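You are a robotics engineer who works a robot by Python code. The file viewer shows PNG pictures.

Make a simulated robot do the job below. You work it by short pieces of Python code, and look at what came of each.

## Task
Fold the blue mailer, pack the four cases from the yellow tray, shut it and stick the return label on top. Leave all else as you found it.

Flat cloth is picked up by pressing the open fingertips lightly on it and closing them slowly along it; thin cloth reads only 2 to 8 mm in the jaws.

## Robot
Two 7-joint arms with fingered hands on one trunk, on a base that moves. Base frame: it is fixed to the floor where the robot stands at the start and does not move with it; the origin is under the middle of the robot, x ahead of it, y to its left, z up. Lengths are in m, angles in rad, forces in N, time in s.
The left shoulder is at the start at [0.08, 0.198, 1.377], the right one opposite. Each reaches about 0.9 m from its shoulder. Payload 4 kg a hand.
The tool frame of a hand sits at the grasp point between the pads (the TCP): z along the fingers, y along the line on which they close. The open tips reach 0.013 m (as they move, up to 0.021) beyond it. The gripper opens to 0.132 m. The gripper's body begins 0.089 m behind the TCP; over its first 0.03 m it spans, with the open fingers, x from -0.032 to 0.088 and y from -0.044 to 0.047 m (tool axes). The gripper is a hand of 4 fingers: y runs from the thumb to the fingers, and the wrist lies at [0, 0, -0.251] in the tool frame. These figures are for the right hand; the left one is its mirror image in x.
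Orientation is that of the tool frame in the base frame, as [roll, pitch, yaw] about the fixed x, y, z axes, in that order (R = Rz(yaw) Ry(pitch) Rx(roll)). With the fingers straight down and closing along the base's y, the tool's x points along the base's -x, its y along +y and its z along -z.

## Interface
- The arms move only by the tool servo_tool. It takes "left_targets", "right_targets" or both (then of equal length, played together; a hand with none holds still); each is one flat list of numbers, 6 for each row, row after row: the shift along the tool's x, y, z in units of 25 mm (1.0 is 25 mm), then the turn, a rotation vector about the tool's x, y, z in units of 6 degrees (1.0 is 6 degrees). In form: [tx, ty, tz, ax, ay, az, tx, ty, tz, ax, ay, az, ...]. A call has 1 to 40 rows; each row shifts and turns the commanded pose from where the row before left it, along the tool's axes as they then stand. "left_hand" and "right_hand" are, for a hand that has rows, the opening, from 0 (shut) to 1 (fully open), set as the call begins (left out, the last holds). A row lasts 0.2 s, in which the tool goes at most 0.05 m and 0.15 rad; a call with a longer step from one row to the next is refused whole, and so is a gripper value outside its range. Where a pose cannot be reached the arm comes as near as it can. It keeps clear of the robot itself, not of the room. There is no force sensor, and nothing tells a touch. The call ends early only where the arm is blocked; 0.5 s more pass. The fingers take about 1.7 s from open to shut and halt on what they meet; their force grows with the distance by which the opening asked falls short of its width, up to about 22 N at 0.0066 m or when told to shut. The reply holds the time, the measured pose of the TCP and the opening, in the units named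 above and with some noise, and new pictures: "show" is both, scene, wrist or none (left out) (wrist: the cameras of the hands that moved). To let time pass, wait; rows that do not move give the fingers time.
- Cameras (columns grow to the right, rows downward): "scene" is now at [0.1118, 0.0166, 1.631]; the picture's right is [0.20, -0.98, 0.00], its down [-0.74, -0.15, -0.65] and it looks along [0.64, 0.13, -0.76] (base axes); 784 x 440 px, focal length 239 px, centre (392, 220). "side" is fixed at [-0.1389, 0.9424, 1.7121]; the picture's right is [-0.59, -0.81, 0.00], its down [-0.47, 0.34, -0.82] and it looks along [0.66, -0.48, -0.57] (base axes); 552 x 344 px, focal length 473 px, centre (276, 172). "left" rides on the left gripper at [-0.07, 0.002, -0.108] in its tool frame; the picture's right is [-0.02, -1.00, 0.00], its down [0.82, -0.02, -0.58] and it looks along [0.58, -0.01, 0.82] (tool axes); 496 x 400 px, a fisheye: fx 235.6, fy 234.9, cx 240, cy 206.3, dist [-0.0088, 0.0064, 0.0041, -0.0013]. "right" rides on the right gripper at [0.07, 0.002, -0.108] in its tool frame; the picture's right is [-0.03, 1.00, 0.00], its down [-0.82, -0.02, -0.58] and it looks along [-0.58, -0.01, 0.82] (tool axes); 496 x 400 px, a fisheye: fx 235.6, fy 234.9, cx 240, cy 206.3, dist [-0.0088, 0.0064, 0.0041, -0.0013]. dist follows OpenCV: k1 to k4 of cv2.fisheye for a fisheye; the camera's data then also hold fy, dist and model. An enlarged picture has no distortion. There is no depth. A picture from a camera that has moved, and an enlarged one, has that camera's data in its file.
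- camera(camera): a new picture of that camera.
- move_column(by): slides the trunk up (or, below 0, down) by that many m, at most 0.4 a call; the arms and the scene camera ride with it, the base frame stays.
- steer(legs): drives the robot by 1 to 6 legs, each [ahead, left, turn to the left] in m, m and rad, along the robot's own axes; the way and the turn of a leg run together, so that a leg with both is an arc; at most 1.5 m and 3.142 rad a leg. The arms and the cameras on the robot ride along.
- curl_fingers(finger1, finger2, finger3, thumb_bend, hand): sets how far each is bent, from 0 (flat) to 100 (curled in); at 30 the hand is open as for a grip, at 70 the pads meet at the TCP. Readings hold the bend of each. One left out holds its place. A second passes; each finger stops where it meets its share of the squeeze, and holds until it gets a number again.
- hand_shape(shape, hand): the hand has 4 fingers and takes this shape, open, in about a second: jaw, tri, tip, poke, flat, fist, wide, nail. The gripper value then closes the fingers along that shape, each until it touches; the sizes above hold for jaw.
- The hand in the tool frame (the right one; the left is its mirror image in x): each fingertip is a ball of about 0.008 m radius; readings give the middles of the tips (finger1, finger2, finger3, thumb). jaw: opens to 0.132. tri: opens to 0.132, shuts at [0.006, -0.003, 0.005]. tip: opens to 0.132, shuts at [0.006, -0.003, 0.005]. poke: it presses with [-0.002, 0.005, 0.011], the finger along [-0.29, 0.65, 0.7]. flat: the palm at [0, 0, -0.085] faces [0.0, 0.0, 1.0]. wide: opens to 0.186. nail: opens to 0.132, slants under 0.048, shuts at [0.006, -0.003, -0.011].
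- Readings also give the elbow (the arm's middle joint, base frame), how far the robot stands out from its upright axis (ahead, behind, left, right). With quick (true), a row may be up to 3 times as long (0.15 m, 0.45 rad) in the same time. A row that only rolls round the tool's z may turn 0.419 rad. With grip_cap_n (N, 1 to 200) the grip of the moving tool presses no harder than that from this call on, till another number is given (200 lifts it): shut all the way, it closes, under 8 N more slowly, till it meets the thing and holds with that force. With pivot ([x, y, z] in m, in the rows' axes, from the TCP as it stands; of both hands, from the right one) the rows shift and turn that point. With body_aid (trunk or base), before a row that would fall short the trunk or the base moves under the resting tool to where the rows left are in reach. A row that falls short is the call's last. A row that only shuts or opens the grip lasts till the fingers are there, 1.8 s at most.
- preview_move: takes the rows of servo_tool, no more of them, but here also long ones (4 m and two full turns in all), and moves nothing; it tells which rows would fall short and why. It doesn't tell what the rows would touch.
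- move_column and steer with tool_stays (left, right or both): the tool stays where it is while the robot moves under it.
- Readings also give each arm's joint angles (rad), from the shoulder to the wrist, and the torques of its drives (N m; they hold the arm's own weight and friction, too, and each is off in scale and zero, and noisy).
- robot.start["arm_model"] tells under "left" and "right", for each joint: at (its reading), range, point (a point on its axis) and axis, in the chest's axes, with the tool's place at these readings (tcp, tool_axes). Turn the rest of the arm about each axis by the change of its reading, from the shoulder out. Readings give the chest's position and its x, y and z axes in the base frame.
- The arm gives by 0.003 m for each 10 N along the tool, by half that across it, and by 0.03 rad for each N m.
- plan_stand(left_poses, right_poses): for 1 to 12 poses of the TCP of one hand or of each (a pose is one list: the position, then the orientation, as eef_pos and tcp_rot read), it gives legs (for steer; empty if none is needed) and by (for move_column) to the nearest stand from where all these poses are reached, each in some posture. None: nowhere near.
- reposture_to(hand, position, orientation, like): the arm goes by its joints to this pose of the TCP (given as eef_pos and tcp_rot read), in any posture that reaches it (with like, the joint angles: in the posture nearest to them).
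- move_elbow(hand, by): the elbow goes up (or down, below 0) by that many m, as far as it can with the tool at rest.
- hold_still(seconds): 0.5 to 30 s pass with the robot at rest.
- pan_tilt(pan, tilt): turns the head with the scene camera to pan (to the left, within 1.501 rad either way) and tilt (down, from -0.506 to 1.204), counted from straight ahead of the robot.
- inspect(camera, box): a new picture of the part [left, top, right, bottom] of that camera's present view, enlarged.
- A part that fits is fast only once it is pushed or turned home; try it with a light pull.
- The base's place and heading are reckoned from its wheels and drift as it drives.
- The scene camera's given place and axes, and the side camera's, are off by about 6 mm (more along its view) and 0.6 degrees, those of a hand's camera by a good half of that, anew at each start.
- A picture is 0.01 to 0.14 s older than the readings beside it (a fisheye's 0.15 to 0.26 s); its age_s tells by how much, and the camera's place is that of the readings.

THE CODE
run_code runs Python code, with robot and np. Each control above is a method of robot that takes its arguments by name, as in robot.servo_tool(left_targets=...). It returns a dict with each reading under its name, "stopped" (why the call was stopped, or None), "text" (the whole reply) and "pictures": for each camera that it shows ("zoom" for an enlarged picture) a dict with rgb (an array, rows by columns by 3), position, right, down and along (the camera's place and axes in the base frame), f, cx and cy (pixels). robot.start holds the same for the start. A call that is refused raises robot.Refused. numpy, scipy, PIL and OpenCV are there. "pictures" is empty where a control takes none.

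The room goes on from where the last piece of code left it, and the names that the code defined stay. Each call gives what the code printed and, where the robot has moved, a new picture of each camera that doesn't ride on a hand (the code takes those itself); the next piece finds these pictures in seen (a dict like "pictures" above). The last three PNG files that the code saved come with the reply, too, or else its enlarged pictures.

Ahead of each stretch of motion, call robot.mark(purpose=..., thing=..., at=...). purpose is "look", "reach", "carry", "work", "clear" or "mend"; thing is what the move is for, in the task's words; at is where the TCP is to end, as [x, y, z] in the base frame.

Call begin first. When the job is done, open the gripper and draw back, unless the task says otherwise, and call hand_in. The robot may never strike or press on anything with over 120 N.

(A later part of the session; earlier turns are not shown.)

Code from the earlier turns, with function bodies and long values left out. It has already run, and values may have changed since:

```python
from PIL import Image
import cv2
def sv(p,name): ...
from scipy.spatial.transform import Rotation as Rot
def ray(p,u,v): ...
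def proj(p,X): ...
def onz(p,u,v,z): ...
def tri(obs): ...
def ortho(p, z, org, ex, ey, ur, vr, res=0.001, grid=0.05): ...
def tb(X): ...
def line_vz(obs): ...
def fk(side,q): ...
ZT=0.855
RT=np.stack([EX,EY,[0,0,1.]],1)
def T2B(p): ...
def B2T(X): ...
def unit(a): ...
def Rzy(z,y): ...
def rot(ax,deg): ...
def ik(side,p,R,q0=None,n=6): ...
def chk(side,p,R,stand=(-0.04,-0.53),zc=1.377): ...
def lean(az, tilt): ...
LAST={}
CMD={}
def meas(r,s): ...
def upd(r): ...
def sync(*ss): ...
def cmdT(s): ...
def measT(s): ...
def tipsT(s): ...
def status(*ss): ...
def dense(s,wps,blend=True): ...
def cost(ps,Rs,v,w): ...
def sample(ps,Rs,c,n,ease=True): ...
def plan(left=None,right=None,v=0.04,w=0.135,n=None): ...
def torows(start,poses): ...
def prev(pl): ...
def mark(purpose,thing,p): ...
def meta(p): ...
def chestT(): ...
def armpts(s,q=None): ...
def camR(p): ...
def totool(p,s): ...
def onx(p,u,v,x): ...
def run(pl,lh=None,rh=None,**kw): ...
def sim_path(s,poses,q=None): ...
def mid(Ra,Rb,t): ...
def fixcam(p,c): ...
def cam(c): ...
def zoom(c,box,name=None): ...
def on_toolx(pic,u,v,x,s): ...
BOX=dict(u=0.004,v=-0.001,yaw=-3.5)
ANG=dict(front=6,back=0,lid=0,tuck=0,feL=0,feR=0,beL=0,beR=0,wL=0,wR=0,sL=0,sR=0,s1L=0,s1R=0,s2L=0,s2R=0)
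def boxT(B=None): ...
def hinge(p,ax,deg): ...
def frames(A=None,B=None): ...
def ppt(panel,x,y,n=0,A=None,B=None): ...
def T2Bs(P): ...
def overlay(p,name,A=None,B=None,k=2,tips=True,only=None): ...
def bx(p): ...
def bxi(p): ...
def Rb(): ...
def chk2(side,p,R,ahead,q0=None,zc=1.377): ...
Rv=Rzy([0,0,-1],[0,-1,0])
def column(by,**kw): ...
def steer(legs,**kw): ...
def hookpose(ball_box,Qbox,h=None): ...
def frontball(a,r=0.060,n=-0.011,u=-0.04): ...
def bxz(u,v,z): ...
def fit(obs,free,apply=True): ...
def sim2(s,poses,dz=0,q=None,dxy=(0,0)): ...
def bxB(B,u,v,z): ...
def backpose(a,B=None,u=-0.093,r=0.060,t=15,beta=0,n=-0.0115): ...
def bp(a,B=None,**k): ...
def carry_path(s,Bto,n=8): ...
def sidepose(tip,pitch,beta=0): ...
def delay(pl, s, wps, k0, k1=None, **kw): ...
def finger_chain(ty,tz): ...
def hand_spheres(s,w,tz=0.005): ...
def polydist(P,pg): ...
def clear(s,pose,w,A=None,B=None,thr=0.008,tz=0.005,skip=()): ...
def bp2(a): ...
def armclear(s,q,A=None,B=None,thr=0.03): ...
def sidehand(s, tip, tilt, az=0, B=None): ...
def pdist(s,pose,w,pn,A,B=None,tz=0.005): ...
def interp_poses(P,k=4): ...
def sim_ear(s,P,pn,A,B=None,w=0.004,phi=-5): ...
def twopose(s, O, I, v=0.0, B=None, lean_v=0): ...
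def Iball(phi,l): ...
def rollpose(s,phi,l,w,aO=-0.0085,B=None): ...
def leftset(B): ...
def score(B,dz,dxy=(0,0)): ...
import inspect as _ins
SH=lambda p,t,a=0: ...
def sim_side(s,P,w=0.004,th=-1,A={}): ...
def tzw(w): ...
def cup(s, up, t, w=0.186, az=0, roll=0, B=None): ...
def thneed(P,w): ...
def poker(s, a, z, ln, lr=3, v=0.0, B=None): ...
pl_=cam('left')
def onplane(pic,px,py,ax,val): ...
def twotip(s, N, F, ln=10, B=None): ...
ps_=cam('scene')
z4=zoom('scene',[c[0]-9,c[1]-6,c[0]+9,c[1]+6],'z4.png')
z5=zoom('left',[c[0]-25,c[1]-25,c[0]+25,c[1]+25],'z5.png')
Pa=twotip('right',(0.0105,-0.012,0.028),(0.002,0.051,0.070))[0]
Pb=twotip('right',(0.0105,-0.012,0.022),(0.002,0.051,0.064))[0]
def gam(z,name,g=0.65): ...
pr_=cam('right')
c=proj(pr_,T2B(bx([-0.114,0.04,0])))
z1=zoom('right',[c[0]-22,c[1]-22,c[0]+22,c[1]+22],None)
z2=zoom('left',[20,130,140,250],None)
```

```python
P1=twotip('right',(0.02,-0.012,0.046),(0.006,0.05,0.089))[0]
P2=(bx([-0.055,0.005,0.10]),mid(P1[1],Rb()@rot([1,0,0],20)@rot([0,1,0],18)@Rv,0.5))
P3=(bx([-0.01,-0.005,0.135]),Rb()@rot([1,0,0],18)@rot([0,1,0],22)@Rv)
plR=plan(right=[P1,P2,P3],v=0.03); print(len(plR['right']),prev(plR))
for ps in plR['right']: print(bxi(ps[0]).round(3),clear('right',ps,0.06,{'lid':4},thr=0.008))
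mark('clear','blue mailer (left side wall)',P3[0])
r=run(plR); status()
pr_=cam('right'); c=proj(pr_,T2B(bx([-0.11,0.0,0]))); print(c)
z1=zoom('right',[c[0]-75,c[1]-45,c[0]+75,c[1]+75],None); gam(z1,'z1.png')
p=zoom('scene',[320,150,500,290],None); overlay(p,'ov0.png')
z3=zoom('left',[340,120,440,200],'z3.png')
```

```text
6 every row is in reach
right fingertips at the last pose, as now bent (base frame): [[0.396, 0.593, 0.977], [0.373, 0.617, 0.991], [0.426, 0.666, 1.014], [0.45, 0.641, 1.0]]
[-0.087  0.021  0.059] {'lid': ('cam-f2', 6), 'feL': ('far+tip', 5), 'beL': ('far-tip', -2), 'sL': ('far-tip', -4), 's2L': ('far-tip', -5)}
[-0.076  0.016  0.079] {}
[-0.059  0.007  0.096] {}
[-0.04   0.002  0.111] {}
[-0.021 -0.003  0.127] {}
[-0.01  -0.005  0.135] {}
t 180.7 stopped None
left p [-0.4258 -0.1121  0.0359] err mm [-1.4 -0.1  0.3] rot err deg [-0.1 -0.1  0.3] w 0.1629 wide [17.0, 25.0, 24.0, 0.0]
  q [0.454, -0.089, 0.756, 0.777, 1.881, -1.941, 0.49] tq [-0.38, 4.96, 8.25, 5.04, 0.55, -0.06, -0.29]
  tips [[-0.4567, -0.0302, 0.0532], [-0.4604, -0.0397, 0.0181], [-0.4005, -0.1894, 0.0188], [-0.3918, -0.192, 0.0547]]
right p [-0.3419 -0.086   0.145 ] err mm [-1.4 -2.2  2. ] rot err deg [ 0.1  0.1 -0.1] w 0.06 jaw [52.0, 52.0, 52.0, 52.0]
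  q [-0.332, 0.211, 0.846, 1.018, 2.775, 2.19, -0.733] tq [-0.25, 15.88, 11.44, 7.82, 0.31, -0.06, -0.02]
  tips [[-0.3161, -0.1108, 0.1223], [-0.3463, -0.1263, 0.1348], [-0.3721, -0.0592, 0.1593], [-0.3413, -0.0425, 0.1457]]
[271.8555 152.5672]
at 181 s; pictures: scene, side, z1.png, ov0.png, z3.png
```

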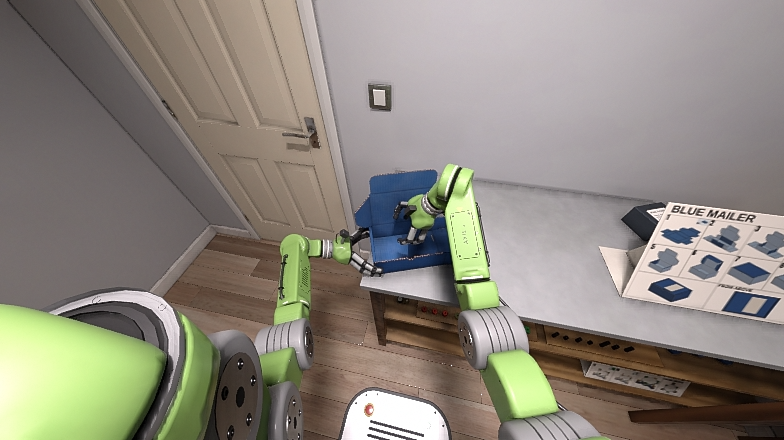

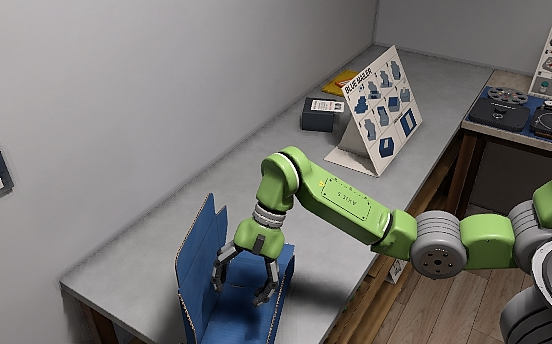

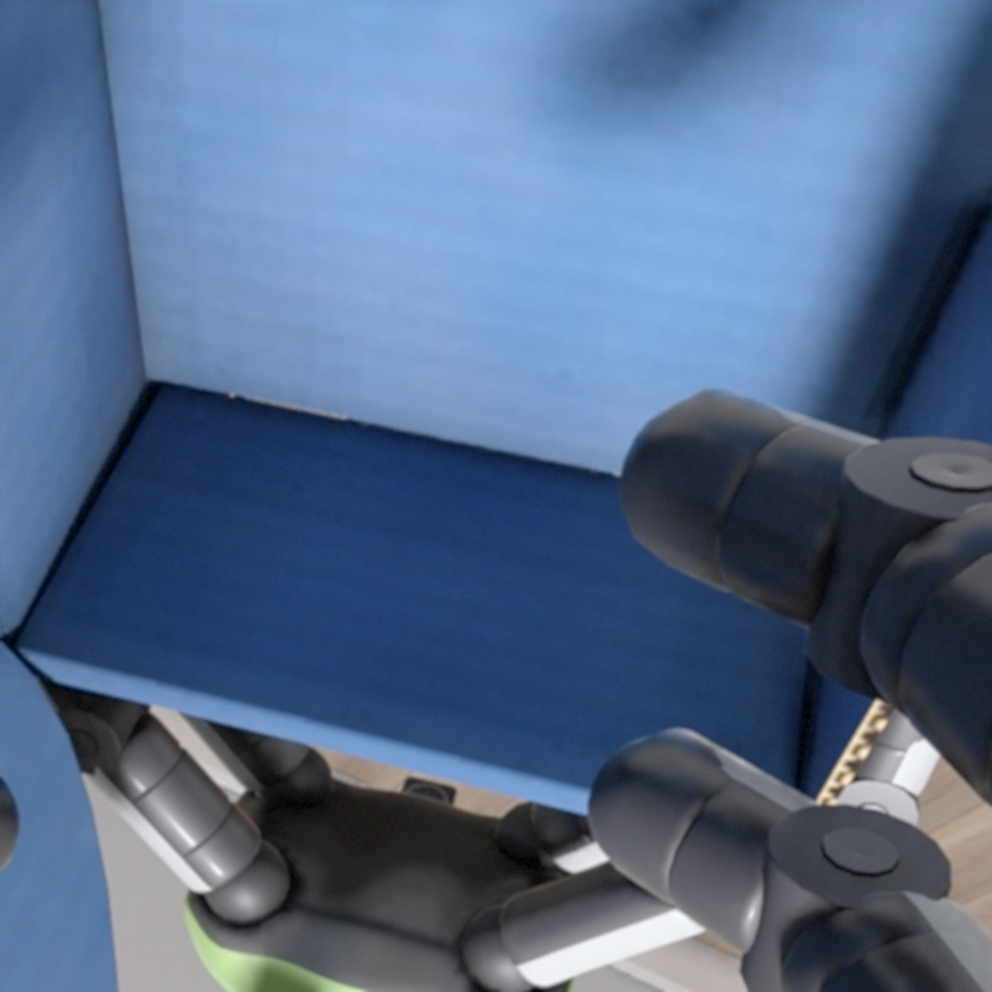

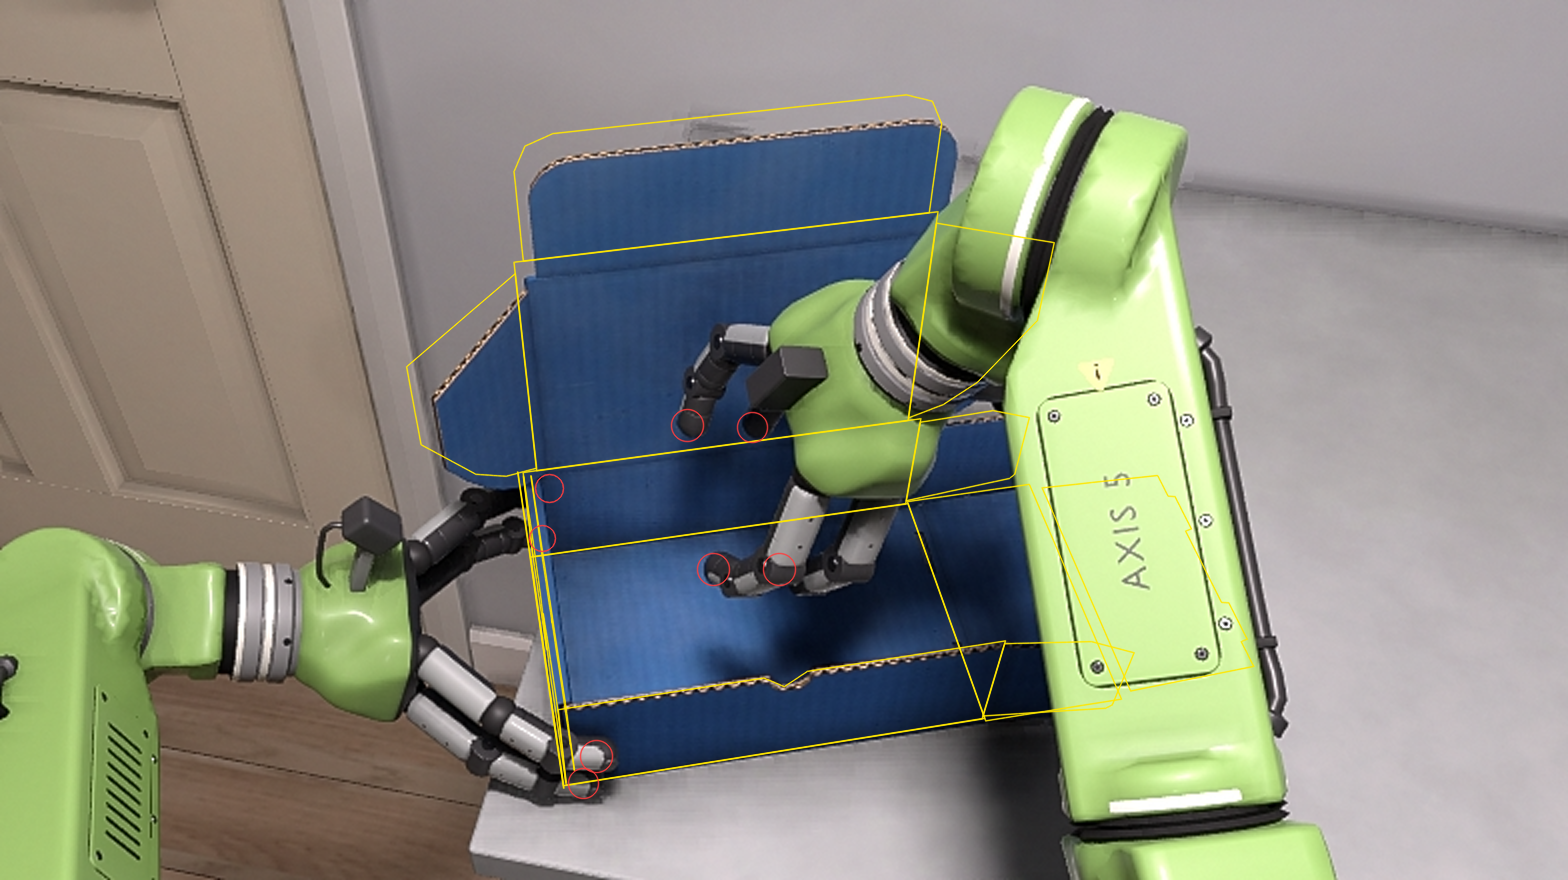

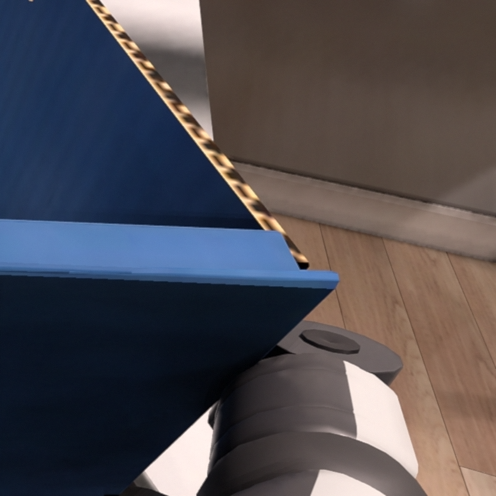

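```python
ANG.update(sL=90,s1L=90,s2L=90,feL=90,beL=90,front=90,back=91)
obs=[(p,527/2,279/2,'lid',-0.1055,0.297),(p,567/2,160/2,'tuck',-0.082,0.367),(p,925/2,121/2,'tuck',0.082,0.367),(p,433/2,402/2,'wL',-0.171,0.268),(p,793/2,686/2,'front',0,-0.1395),(p,565/2,708/2,'front',-0.113,-0.1505),(p,987/2,719/2,'base',0.1145,-0.0765),(p,910/2,504/2,'base',0.1145,0.075)]
fit(obs,['u','v','yaw','lid','tuck','wL'])
def SR(p,t,a=0,B=None): return sidehand('right',p,t,az=a,B=B)
def SL(p,t,a=0,B=None): return sidehand('left',p,t,az=a,B=B)
def holdpose(s,u,z,B=None,lr=0):
    M=boxT(B); P=(M@[u,0,0,1])[:3]; P[2]=z; return (P,M[:3,:3]@rot([1,0,0],lr)@Rv)
EBR=[(0.176,0.122,0.04),(0.17,0.078,0.042),(0.153,0.046,0.044),(0.126,0.018,0.045),(0.097,0.0,0.045),(0.076,0.012,0.043)]
EFR=[(u,-v,z) for u,v,z in EBR]
def rightposes(B):
    L=[SR(q,66,-6,B) for q in EBR]+[SR(q,60,-4,B) for q in EFR]
    L+=[SR((0.30,-0.03,-0.03),76,-8,B),SR((0.228,-0.03,-0.002),76,-8,B),SR((0.1295,0,0.056),74,0,B)]
    L+=[rollpose('right',a,l,w,B=B) for a,l,w in[(20,.056,.075),(70,.056,.075),(120,.056,.06),(150,.056,.035),(180,.056,.008)]]
    return L
for u0,v0,yw,dz,dxy in [(-0.22,-0.168,-17,0,(0,0)),(-0.26,-0.168,-17,0,(0,0)),(-0.18,-0.168,-17,0,(0,0)),(-0.22,-0.168,-17,0.04,(0,0))]:
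    B={'u':u0,'v':v0,'yaw':yw}; print(B,dz)
    o=sim2('right',rightposes(B),dz=dz,dxy=dxy); print(' R err',o[:,0].max().round(3),'j1',o[:,1].min().round(2),o[:,1].max().round(2),'j2min',o[:,2].min().round(2),'q5',np.abs(o[:,5]).max().round(2),'q6',np.abs(o[:,6]).max().round(2),'q7',o[:,7].min().round(2),o[:,7].max().round(2))
    o=sim2('left',[carry_path('left',B)[-1],holdpose('left',-0.04,0.13,B),holdpose('left',-0.04,0.008,B)],dz=dz,dxy=dxy); print(o.round(2))
print(sim2('right',rightposes({'u':-0.22,'v':-0.168,'yaw':-17})).round(2))
```

```text
{'u': -330.1, 'v': -74.1, 'yaw': 21.2, 'lid': -0.1, 'tuck': 1.0, 'wL': 41.3} res mm [-1.7  0.6 -0.6  0.2  0.3 -0.3  0.2 -0.3 -1.4 -0.2 -0.5  0.3  2.   0.1  1.6 -1.1]
{'u': -0.22, 'v': -0.168, 'yaw': -17} 0
 R err 0.095 j1 -0.15 1.05 j2min -0.19 q5 2.86 q6 2.86 q7 -0.29 0.82
[[ 0.    0.16  0.48  0.41  0.37  2.01 -2.38  0.44]
 [ 0.16 -0.19 -0.11  1.66  0.03  0.89 -1.7   3.  ]
 [ 0.11 -0.22 -0.32  1.66  0.03  0.75 -1.38  3.  ]]
{'u': -0.26, 'v': -0.168, 'yaw': -17} 0
 R err 0.099 j1 -0.25 0.99 j2min -0.15 q5 2.86 q6 2.86 q7 -0.16 1.01
[[ 0.    0.24  0.55  0.36  0.32  2.04 -2.47  0.45]
 [ 0.15 -0.11 -0.64  1.66  0.75  0.85 -1.69  3.  ]
 [ 0.1  -0.15 -0.31  1.66  0.03  0.74 -1.45  3.  ]]
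{'u': -0.18, 'v': -0.168, 'yaw': -17} 0
 R err 0.092 j1 -0.04 1.11 j2min -0.2 q5 2.86 q6 2.86 q7 -0.37 0.68
[[ 0.    0.09  0.44  0.43  0.41  1.98 -2.28  0.43]
 [ 0.16 -0.26 -0.12  1.66  0.03  0.89 -1.62  3.  ]
 [ 0.12 -0.29 -0.33  1.66  0.03  0.76 -1.3   3.  ]]
{'u': -0.22, 'v': -0.168, 'yaw': -17} 0.04
 R err 0.093 j1 -0.15 1.08 j2min -0.19 q5 2.86 q6 2.86 q7 -0.34 0.97
[[ 0.    0.16  0.78 -0.03  0.33  1.87 -2.24  0.18]
 [ 0.14 -0.2  -0.18  1.66  0.03  0.85 -1.61  3.  ]
 [ 0.1  -0.24 -0.39  1.66  0.03  0.7  -1.26  3.  ]]
[[ 0.07  0.59  0.63 -0.21  1.31  2.86  2.86  0.28]
 [ 0.06  0.6   0.48 -0.21  1.54  2.86  2.86  0.35]
 [ 0.06  0.57  0.37 -0.21  1.71  2.86  2.86  0.42]
 [ 0.06  0.52  0.29 -0.21  1.85  2.86  2.86  0.49]
 [ 0.07  0.46  0.25 -0.21  1.93  2.86  2.86  0.55]
 [ 0.08  0.41  0.3  -0.21  1.87  2.86  2.86  0.58]
 [ 0.02  0.81 -0.08 -0.45  2.38  2.86  2.86  0.26]
 [ 0.02  0.72  0.07 -0.45  2.28  2.86  2.86  0.35]
 [ 0.03  0.63  0.1  -0.28  2.12  2.86  2.86  0.43]
 [ 0.04  0.53  0.17 -0.21  2.    2.86  2.86  0.5 ]
 [ 0.06  0.44  0.25 -0.21  1.93  2.86  2.86  0.56]
 [ 0.06  0.38  0.23 -0.21  1.99  2.86  2.83  0.64]
 [ 0.03  1.05  0.56 -0.45  1.13  2.86  2.86 -0.29]
 [ 0.06  0.88  0.31 -0.45  1.72  2.86  2.86  0.04]
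 [ 0.08  0.52  0.39 -0.45  1.96  2.86  2.86  0.4 ]
 [ 0.09  0.45  0.39 -0.45  2.12  2.86  2.86  0.56]
 [ 0.01  0.33  0.24 -0.21  2.11  2.86  2.72  0.8 ]
 [ 0.    0.14  0.23 -0.21  2.14  2.5   2.73  0.82]
 [ 0.   -0.15 -0.17  0.78  1.45  1.85  2.86  0.71]
 [ 0.   -0.11 -0.19  0.76  1.46  1.95  2.75  0.78]]
at 181 s; pictures: none, as the robot has not moved
```

```python
Rv2=np.stack([np.array([-1.,0,0]),np.array([0,1.,0]),np.array([0,0,-1.])],1)
def holdL(u,z,B=None,lr=0):
    M=boxT(B); P=(M@[u,0,0,1])[:3]; P[2]=z; return (P,M[:3,:3]@rot([1,0,0],lr)@Rv2)
qs=[0.6,0.0,0.6,1.2,1.8,-2.2,-0.6]
for u0,v0,yw in [(-0.22,-0.168,-17),(-0.26,-0.168,-17),(-0.30,-0.168,-17)]:
    B={'u':u0,'v':v0,'yaw':yw}; print(B)
    o=sim2('right',rightposes(B),q=qs); print(' R err',o[:,0].max().round(3),'j1',o[:,1].min().round(2),o[:,1].max().round(2),'j2min',o[:,2].min().round(2),'q5',np.abs(o[:,5]).max().round(2),'q6',np.abs(o[:,6]).max().round(2),'q7',o[:,7].min().round(2),o[:,7].max().round(2))
    o=sim2('left',[carry_path('left',B)[-1],holdL(-0.065,0.12,B,8),holdL(-0.065,0.008,B)]); print(o.round(2))
print(sim2('right',rightposes({'u':-0.26,'v':-0.168,'yaw':-17}),q=qs).round(2))
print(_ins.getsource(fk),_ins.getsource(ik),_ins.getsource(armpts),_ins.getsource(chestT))
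```

```text
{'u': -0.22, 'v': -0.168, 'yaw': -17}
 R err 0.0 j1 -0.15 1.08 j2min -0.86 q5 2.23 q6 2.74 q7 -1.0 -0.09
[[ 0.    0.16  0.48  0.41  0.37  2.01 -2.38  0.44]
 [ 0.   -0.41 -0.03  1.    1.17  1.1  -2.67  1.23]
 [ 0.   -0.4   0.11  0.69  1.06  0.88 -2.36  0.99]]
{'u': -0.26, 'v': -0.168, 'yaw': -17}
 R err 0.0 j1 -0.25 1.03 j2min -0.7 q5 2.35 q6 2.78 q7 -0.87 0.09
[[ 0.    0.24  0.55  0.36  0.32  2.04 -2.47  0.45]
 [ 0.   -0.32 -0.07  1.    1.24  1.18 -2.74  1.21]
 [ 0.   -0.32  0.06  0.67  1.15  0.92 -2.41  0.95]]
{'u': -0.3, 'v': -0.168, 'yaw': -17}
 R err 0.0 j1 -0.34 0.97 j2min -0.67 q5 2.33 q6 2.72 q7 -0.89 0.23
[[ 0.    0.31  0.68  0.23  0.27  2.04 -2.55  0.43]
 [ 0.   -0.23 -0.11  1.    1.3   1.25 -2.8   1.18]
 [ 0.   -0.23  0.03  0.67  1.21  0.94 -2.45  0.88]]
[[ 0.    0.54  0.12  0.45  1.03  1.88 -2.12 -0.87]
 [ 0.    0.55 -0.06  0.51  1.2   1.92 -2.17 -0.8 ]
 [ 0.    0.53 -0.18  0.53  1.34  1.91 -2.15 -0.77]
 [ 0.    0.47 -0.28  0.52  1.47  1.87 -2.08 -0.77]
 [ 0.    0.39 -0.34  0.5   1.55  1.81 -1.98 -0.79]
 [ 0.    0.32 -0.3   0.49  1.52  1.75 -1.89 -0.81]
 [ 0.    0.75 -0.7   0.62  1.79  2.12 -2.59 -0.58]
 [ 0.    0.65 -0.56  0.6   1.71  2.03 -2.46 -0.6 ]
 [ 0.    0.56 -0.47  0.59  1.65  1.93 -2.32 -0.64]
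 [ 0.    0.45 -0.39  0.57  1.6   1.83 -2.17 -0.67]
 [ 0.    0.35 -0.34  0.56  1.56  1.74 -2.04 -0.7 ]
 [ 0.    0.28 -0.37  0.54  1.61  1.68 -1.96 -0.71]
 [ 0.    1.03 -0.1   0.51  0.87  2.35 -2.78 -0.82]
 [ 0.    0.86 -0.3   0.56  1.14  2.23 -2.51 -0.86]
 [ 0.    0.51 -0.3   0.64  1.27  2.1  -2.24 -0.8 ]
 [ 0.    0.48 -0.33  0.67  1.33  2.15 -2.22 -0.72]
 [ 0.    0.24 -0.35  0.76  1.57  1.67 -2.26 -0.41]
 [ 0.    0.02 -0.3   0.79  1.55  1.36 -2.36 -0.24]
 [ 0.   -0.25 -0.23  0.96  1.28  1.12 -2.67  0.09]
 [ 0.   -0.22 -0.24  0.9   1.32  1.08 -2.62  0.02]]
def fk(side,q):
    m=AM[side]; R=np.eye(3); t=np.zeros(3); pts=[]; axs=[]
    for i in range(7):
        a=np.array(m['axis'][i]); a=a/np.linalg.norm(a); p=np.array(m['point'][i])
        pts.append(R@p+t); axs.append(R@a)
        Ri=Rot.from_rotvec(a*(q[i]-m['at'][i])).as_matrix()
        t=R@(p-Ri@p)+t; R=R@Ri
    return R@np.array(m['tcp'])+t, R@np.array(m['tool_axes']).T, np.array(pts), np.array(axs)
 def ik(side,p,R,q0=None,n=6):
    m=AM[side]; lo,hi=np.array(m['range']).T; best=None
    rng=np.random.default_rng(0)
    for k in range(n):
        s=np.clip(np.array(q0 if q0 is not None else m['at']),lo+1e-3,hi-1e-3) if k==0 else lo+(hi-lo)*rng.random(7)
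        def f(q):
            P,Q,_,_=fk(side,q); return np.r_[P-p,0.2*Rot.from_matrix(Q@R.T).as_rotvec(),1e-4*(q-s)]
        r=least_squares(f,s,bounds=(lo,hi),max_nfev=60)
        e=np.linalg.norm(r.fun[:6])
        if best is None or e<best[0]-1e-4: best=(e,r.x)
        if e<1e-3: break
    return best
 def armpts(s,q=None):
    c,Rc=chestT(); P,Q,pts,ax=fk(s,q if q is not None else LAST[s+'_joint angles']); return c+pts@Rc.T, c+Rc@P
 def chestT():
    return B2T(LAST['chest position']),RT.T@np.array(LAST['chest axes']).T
at 181 s; pictures: none, as the robot has not moved
```

```python
BF={'u':-0.22,'v':-0.168,'yaw':-17}
def legpose(leg):
    a,l,t=leg
    if abs(t)<1e-6: return np.array([a,l]),0
    return np.array([a*np.sin(t)/t-l*(1-np.cos(t))/t,a*(1-np.cos(t))/t+l*np.sin(t)/t]),t
def robT():
    x,y,h=LAST['robot x, y, heading']; return B2T([x,y,ZT])[:2],np.degrees(h)-21.5+90   # heading as azimuth from +u
def before(Bf,leg):
    c,h=robT(); d,t=legpose(leg); R2=lambda a: rot([0,0,1],a)[:2,:2]; c1=c+R2(h)@d; P=c+R2(-np.degrees(t))@(np.array([Bf['u'],Bf['v']])-c1)
    return {'u':P[0],'v':P[1],'yaw':Bf['yaw']-np.degrees(t)}
leg=[-0.04,0,np.radians(-12)]; BI=before(BF,leg); print(BI)
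o=sim2('right',rightposes(BI),q=qs); print(o.round(2)[[0,6,12,14,16,18,19]])
print(sim2('left',[carry_path('left',BI)[-1],holdL(-0.065,0.12,BI,8),holdL(-0.065,0.008,BI)]).round(2))
Ps=(np.array([-0.03,-0.24,0.17]),Rzy(lean(-105,40),[-0.26,-0.97,0]))
WRo=[(np.array([-0.22,-0.13,0.17]),mid(cmdT('right')[1],Ps[1],0.35)),Ps]
plS=plan(left=carry_path('left',BI),right=WRo,v=0.035,w=0.09); N=len(plS['left']); print(N,prev(plS))
M0=np.linalg.inv(boxT()); pL,QL=cmdT('left')
for (a,Qa),ps in zip(plS['left'],plS['right']):
    R=Qa@QL.T; c=a+R@(np.array([BOX['u'],BOX['v'],pL[2]])-pL); B={'u':c[0],'v':c[1],'yaw':BOX['yaw']+np.degrees(np.arctan2(R[1,0],R[0,0]))}
    print(np.round([B['u'],B['v'],B['yaw']],3),ps[0].round(3),clear('right',ps,0.04,B=B,thr=0.02))
q0=sim2('right',WRo)[-1,1:]
Pe=SR((0.25,-0.11,0.10),58,0,BI); q1=sim2('right',[Pe],q=[0.75,-0.4,0.5,1.5,2.0,-2.4,-0.6])[-1]; print(q0.round(2),q1.round(2),Pe[0])
for f in np.linspace(0,1,11):
    q=q0+(q1[1:]-q0)*f; pts,tc=armpts('right',q); print(round(f,1),tc.round(3),pts[5].round(2),round(np.linalg.norm(np.cross(tc-Ps[0],unit(Pe[0]-Ps[0]))),2))
```

```text
{'u': np.float64(-0.32664304466607363), 'v': np.float64(-0.12877706130705346), 'yaw': np.float64(-4.999999999999998)}
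[[ 0.    0.3   0.61  0.16  0.65  1.78 -1.97 -1.11]
 [ 0.    0.43 -0.41  0.59  1.58  2.02 -2.44 -0.6 ]
 [ 0.    0.69  0.33  0.17  0.72  2.11 -2.46 -1.1 ]
 [ 0.    0.27  0.11  0.37  1.1   2.06 -2.19 -0.85]
 [ 0.    0.05  0.05  0.51  1.39  1.68 -2.27 -0.44]
 [ 0.   -0.35  0.17  0.62  1.19  1.07 -2.61 -0.07]
 [ 0.   -0.32  0.16  0.58  1.22  1.03 -2.56 -0.13]]
[[ 0.    0.4   0.51  0.39  0.35  2.02 -2.42  0.45]
 [ 0.   -0.17 -0.05  1.    1.2   1.13 -2.69  1.22]
 [ 0.   -0.16  0.09  0.69  1.09  0.89 -2.38  0.97]]
12 every row is in reach
left fingertips at the last pose, as now bent (base frame): [[0.429, 0.717, 0.91], [0.419, 0.723, 0.874], [0.265, 0.675, 0.874], [0.261, 0.667, 0.91]]
right fingertips at the last pose, as now bent (base frame): [[0.355, 0.259, 0.999], [0.351, 0.295, 0.999], [0.408, 0.301, 1.048], [0.413, 0.265, 1.048]]
[-0.33  -0.077 19.866] [-0.324 -0.09   0.147] {}
[-0.33  -0.082 17.509] [-0.293 -0.102  0.154] {}
[-0.329 -0.087 15.152] [-0.262 -0.114  0.161] {}
[-0.329 -0.092 12.795] [-0.231 -0.126  0.168] {}
[-0.329 -0.097 10.438] [-0.203 -0.14   0.17 ] {}
[-0.328 -0.101  8.081] [-0.177 -0.155  0.17 ] {}
[-0.328 -0.106  5.724] [-0.15 -0.17  0.17] {}
[-0.328 -0.111  3.367] [-0.124 -0.186  0.17 ] {}
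[-0.327 -0.116  1.01 ] [-0.097 -0.201  0.17 ] {}
[-0.327 -0.121 -1.347] [-0.071 -0.216  0.17 ] {}
[-0.327 -0.126 -3.704] [-0.045 -0.232  0.17 ] {}
[-0.327 -0.129 -5.   ] [-0.03 -0.24  0.17] {}
[-0.01 -0.61  0.66  2.34  2.25  2.11 -0.54] [ 0.    0.59 -0.6   1.43  0.87  2.3  -2.86 -0.44] [-0.083  -0.2605  0.1106]
0.0 [-0.03 -0.24  0.17] [-0.07 -0.4   0.36] 0.0
0.1 [ 0.048 -0.182  0.222] [-0.06 -0.37  0.35] 0.04
0.2 [ 0.093 -0.14   0.295] [-0.04 -0.35  0.34] 0.05
0.3 [ 0.096 -0.112  0.369] [-0.03 -0.33  0.32] 0.08
0.4 [ 0.064 -0.096  0.425] [-0.01 -0.31  0.31] 0.13
0.5 [ 0.007 -0.092  0.448] [ 0.01 -0.29  0.3 ] 0.18
0.6 [-0.058 -0.102  0.432] [ 0.04 -0.28  0.29] 0.21
0.7 [-0.111 -0.125  0.378] [ 0.06 -0.28  0.28] 0.22
0.8 [-0.138 -0.161  0.296] [ 0.08 -0.27  0.26] 0.18
0.9 [-0.13  -0.209  0.202] [ 0.11 -0.27  0.25] 0.1
1.0 [-0.083 -0.261  0.111] [ 0.13 -0.28  0.24] 0.0
at 181 s; pictures: scene, side
```

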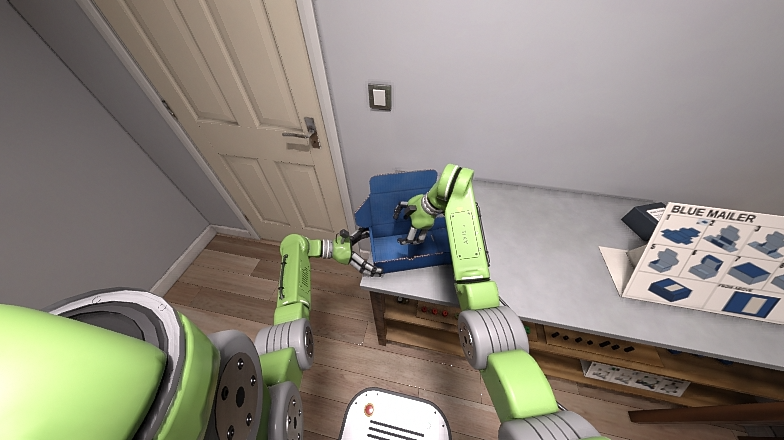

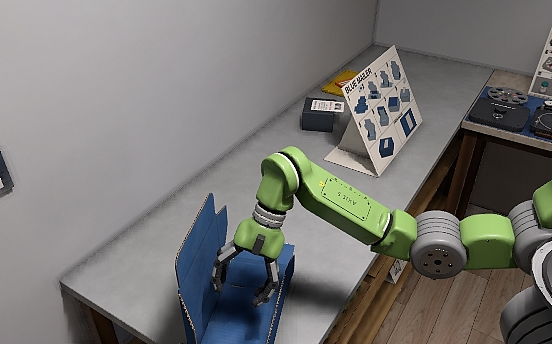

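```python
qa=np.array([0.15,-0.3,0.7,1.9,2.25,1.0,-0.5]); c,Rc=chestT(); P,Q,pts,_=fk('right',qa); Ps=(c+Rc@P,Rc@Q); print(Ps[0],Ps[1][:,2],(c+pts@Rc.T)[5])
Q0=cmdT('right')[1]
WRo=[(np.array([-0.2,-0.125,0.175]),mid(Q0,Ps[1],0.3)),(np.array([-0.04,-0.11,0.215]),mid(Q0,Ps[1],0.65)),Ps]
plS=plan(left=carry_path('left',BI),right=WRo,v=0.04,w=0.13); N=len(plS['left']); pv=prev(plS); print(N,pv)
pL,QL=cmdT('left'); bad=False
for (a,Qa),ps in zip(plS['left'],plS['right']):
    R=Qa@QL.T; cc=a+R@(np.array([BOX['u'],BOX['v'],pL[2]])-pL); B={'u':cc[0],'v':cc[1],'yaw':BOX['yaw']+np.degrees(np.arctan2(R[1,0],R[0,0]))}
    cl=clear('right',ps,0.04,B=B,thr=0.015); bad|=bool(cl)
    if cl: print(ps[0].round(3),cl)
print(sim2('right',WRo).round(2))
if pv.startswith('every') and not bad:
    mark('carry','blue mailer (bring its right side to the table edge)',plS['left'][-1][0])
    r=run(plS,rh=0.03); BOX.update({k:float(v) for k,v in BI.items()}); status()
    p=zoom('scene',[320,160,520,310],None); overlay(p,'ov0.png')
```

```text
[ 0.1191 -0.0749  0.3379] [ 0.5735  0.819  -0.0207] [-0.0251 -0.2808  0.3431]
15 every row is in reach
left fingertips at the last pose, as now bent (base frame): [[0.429, 0.717, 0.91], [0.419, 0.723, 0.874], [0.265, 0.675, 0.874], [0.261, 0.667, 0.91]]
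right fingertips at the last pose, as now bent (base frame): [[0.582, 0.164, 1.177], [0.588, 0.191, 1.154], [0.601, 0.237, 1.213], [0.594, 0.209, 1.236]]
[[ 0.   -0.3  -0.32  1.07  1.56  2.35  2.18 -0.83]
 [ 0.   -0.15 -0.59  1.    1.82  2.26  1.55 -0.63]
 [ 0.    0.15 -0.42  0.89  1.78  2.24  0.95 -0.44]]
t 184.3 stopped None
left p [-0.4286 -0.1221  0.0359] err mm [-0.5 -1.   0.3] rot err deg [-0.  -0.3  0.3] w 0.163 wide [19.0, 25.0, 23.0, 1.0]
  q [0.408, 0.503, 0.41, 0.326, 2.025, -2.417, 0.438] tq [-0.06, 7.41, 8.18, 4.75, -0.17, -0.32, -0.2]
  tips [[-0.4194, -0.0363, 0.054], [-0.4277, -0.0418, 0.0182], [-0.4402, -0.2039, 0.0189], [-0.4327, -0.2057, 0.0542]]
right p [ 0.118  -0.0761  0.3396] err mm [-1.1 -1.2  1.7] rot err deg [-0.4 -0.1  0.1] w 0.0032 jaw [69.0, 69.0, 69.0, 69.0]
  q [0.148, -0.379, 0.822, 1.838, 2.248, 0.984, -0.485] tq [-0.91, 7.9, 9.03, 8.22, -0.5, -0.97, 0.01]
  tips [[0.1373, -0.0831, 0.3435], [0.1138, -0.0678, 0.3204], [0.1045, -0.0598, 0.3358], [0.1278, -0.0763, 0.3584]]
at 184 s; pictures: scene, side, ov0.png
```

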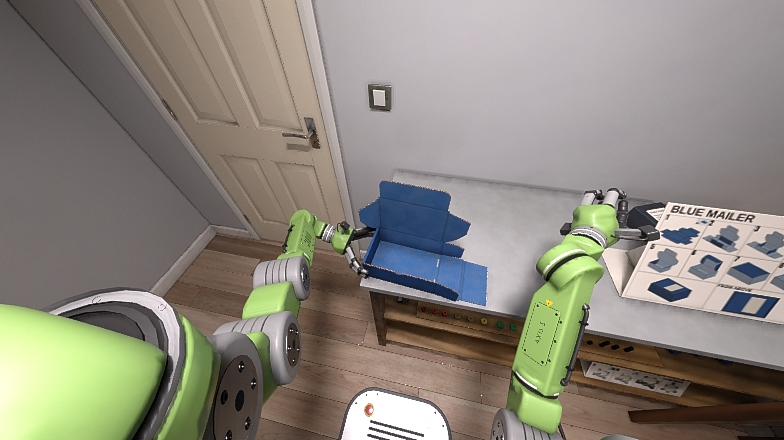

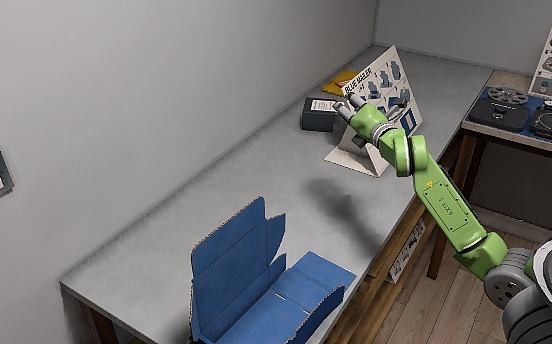

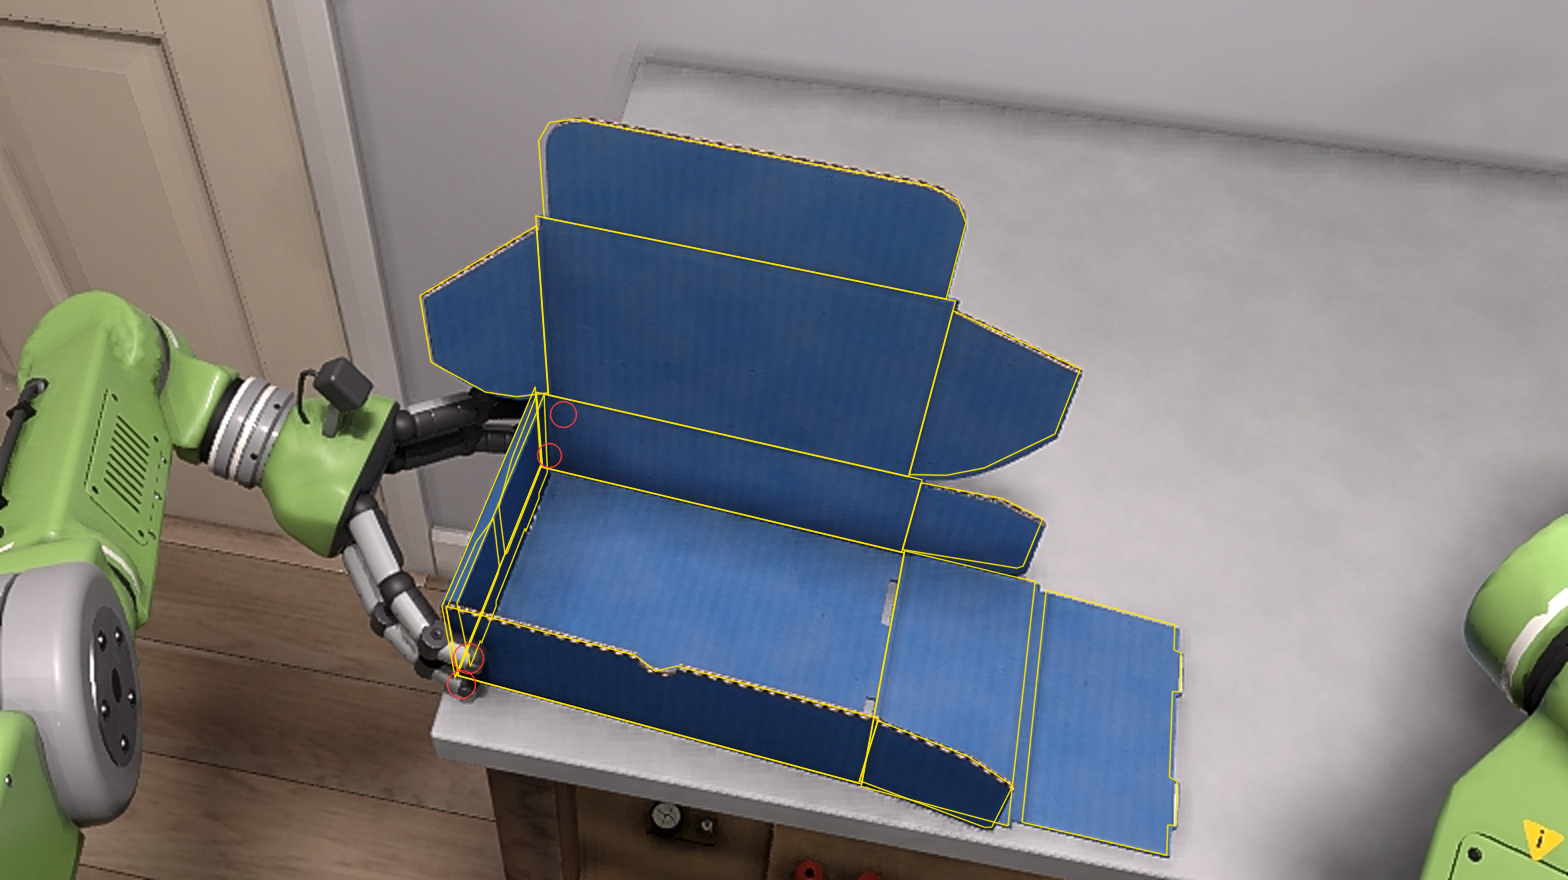

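```python
Pe=SR((0.245,-0.10,0.115),60,3); q0=np.array(LAST['right_joint angles'])
q1=sim2('right',[Pe],q=[0.5,-0.3,0.6,1.4,2.0,-2.4,-0.6])[-1]; print(q1.round(2),Pe[0])
c,Rc=chestT(); ok=True
for f in np.linspace(0,1,11):
    q=q0+(q1[1:]-q0)*f; P,Q,pts,_=fk('right',q); ps=(c+Rc@P,Rc@Q); cl=clear('right',ps,0.004,thr=0.05); print(round(f,1),ps[0].round(3),cl)
def reposture(s,pose,like):
    R=RT@pose[1]; e=Rot.from_matrix(R).as_euler('xyz')
    r=upd(robot.reposture_to(hand=s,position=[float(x) for x in T2B(pose[0])],orientation=[float(x) for x in e],like=[float(x) for x in like]))
    if r['stopped']: print('STOPPED',r['stopped']); sync(s)
    else: CMD[s]=(T2B(pose[0]),R)
    return r
mark('reach','blue mailer (front-right ear)',Pe[0])
try:
    r=reposture('right',Pe,q1[1:]); status('right')
except robot.Refused as e: print('refused',e)
```

```text
[ 0.    0.56 -0.56  1.56  0.64  2.31 -2.86 -0.49] [-0.087  -0.2499  0.1255]
0.0 [ 0.117 -0.078  0.341] {}
0.1 [ 0.114 -0.062  0.395] {}
0.2 [ 0.089 -0.051  0.437] {}
0.3 [ 0.048 -0.047  0.46 ] {}
0.4 [-0.002 -0.051  0.461] {}
0.5 [-0.053 -0.063  0.439] {}
0.6 [-0.096 -0.085  0.395] {}
0.7 [-0.124 -0.117  0.336] {}
0.8 [-0.133 -0.157  0.266] {}
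0.9 [-0.121 -0.202  0.194] {}
1.0 [-0.087 -0.25   0.126] {}
t 189.3 stopped None
right p [-0.0857 -0.2506  0.1253] err mm [ 1.2 -0.7 -0.2] rot err deg [ 0.2  0.1 -0.1] w 0.0032 jaw [69.0, 69.0, 69.0, 69.0]
  q [0.562, -0.55, 1.517, 0.684, 2.335, -2.882, -0.464] tq [-0.64, 8.69, 10.94, 7.63, 0.76, 0.78, 0.05]
  tips [[-0.0956, -0.2681, 0.1309], [-0.094, -0.2318, 0.1312], [-0.085, -0.2325, 0.1136], [-0.0857, -0.2695, 0.1152]]
at 189 s; pictures: scene, side
```

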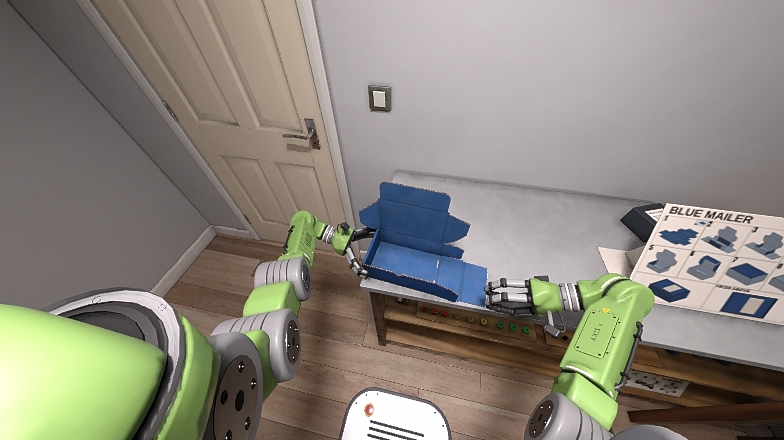

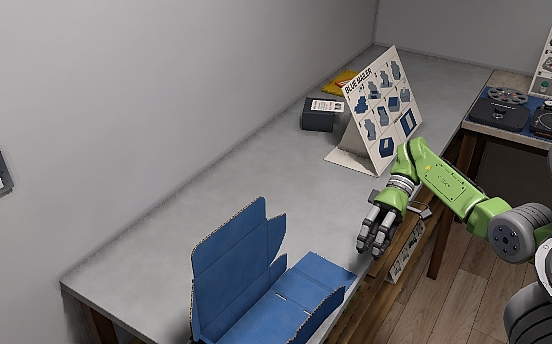

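```python
def steer_carry(legs,s='left',**kw):
    p0,Q0=cmdT(s); r=steer(legs,**kw); p1,Q1=cmdT(s); R=Q1@Q0.T; cc=p1+R@(np.array([BOX['u'],BOX['v'],p0[2]])-p0)
    BOX.update(u=float(cc[0]),v=float(cc[1]),yaw=float(BOX['yaw']+np.degrees(np.arctan2(R[1,0],R[0,0])))); print(BOX); return r
mark('carry','blue mailer (bring its right side to the table edge)',carry_path('left',BF)[-1][0])
r=steer_carry([leg]); status()
ps_=cam('scene')
p=zoom('scene',[320,160,540,330],None); overlay(p,'ov0.png')
pr_=cam('right'); overlay(pr_,'ovr.png')
```

```text
robot [-0.276 -0.695] -11.817013262289088 None
{'u': -0.22668452111795018, 'v': -0.16640498134105108, 'yaw': -16.57374746164264}
t 190.9 stopped None
left p [-0.3199 -0.1376  0.0354] err mm [ 4.6  1.  -0.2] rot err deg [-0.1 -0.3 -0.2] w 0.1632 wide [19.0, 25.0, 23.0, 1.0]
  q [0.408, 0.527, 0.346, 0.365, 2.026, -2.419, 0.438] tq [0.3, 8.33, 8.15, 5.01, 0.37, -0.07, -0.29]
  tips [[-0.293, -0.0553, 0.0529], [-0.3023, -0.0593, 0.0176], [-0.348, -0.2144, 0.0188], [-0.3411, -0.2195, 0.0544]]
right p [-0.0107 -0.3341  0.1239] err mm [ 5.5 -1.  -1.6] rot err deg [-0.   0.1 -0.3] w 0.0032 jaw [69.0, 69.0, 69.0, 69.0]
  q [0.56, -0.55, 1.517, 0.682, 2.332, -2.883, -0.463] tq [-0.53, 8.9, 10.76, 7.29, 0.74, 0.83, 0.02]
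  tips [[-0.0239, -0.3492, 0.1296], [-0.015, -0.314, 0.1297], [-0.0063, -0.3166, 0.1121], [-0.0146, -0.3526, 0.1139]]
at 191 s; pictures: scene, side, ov0.png, ovr.png
```

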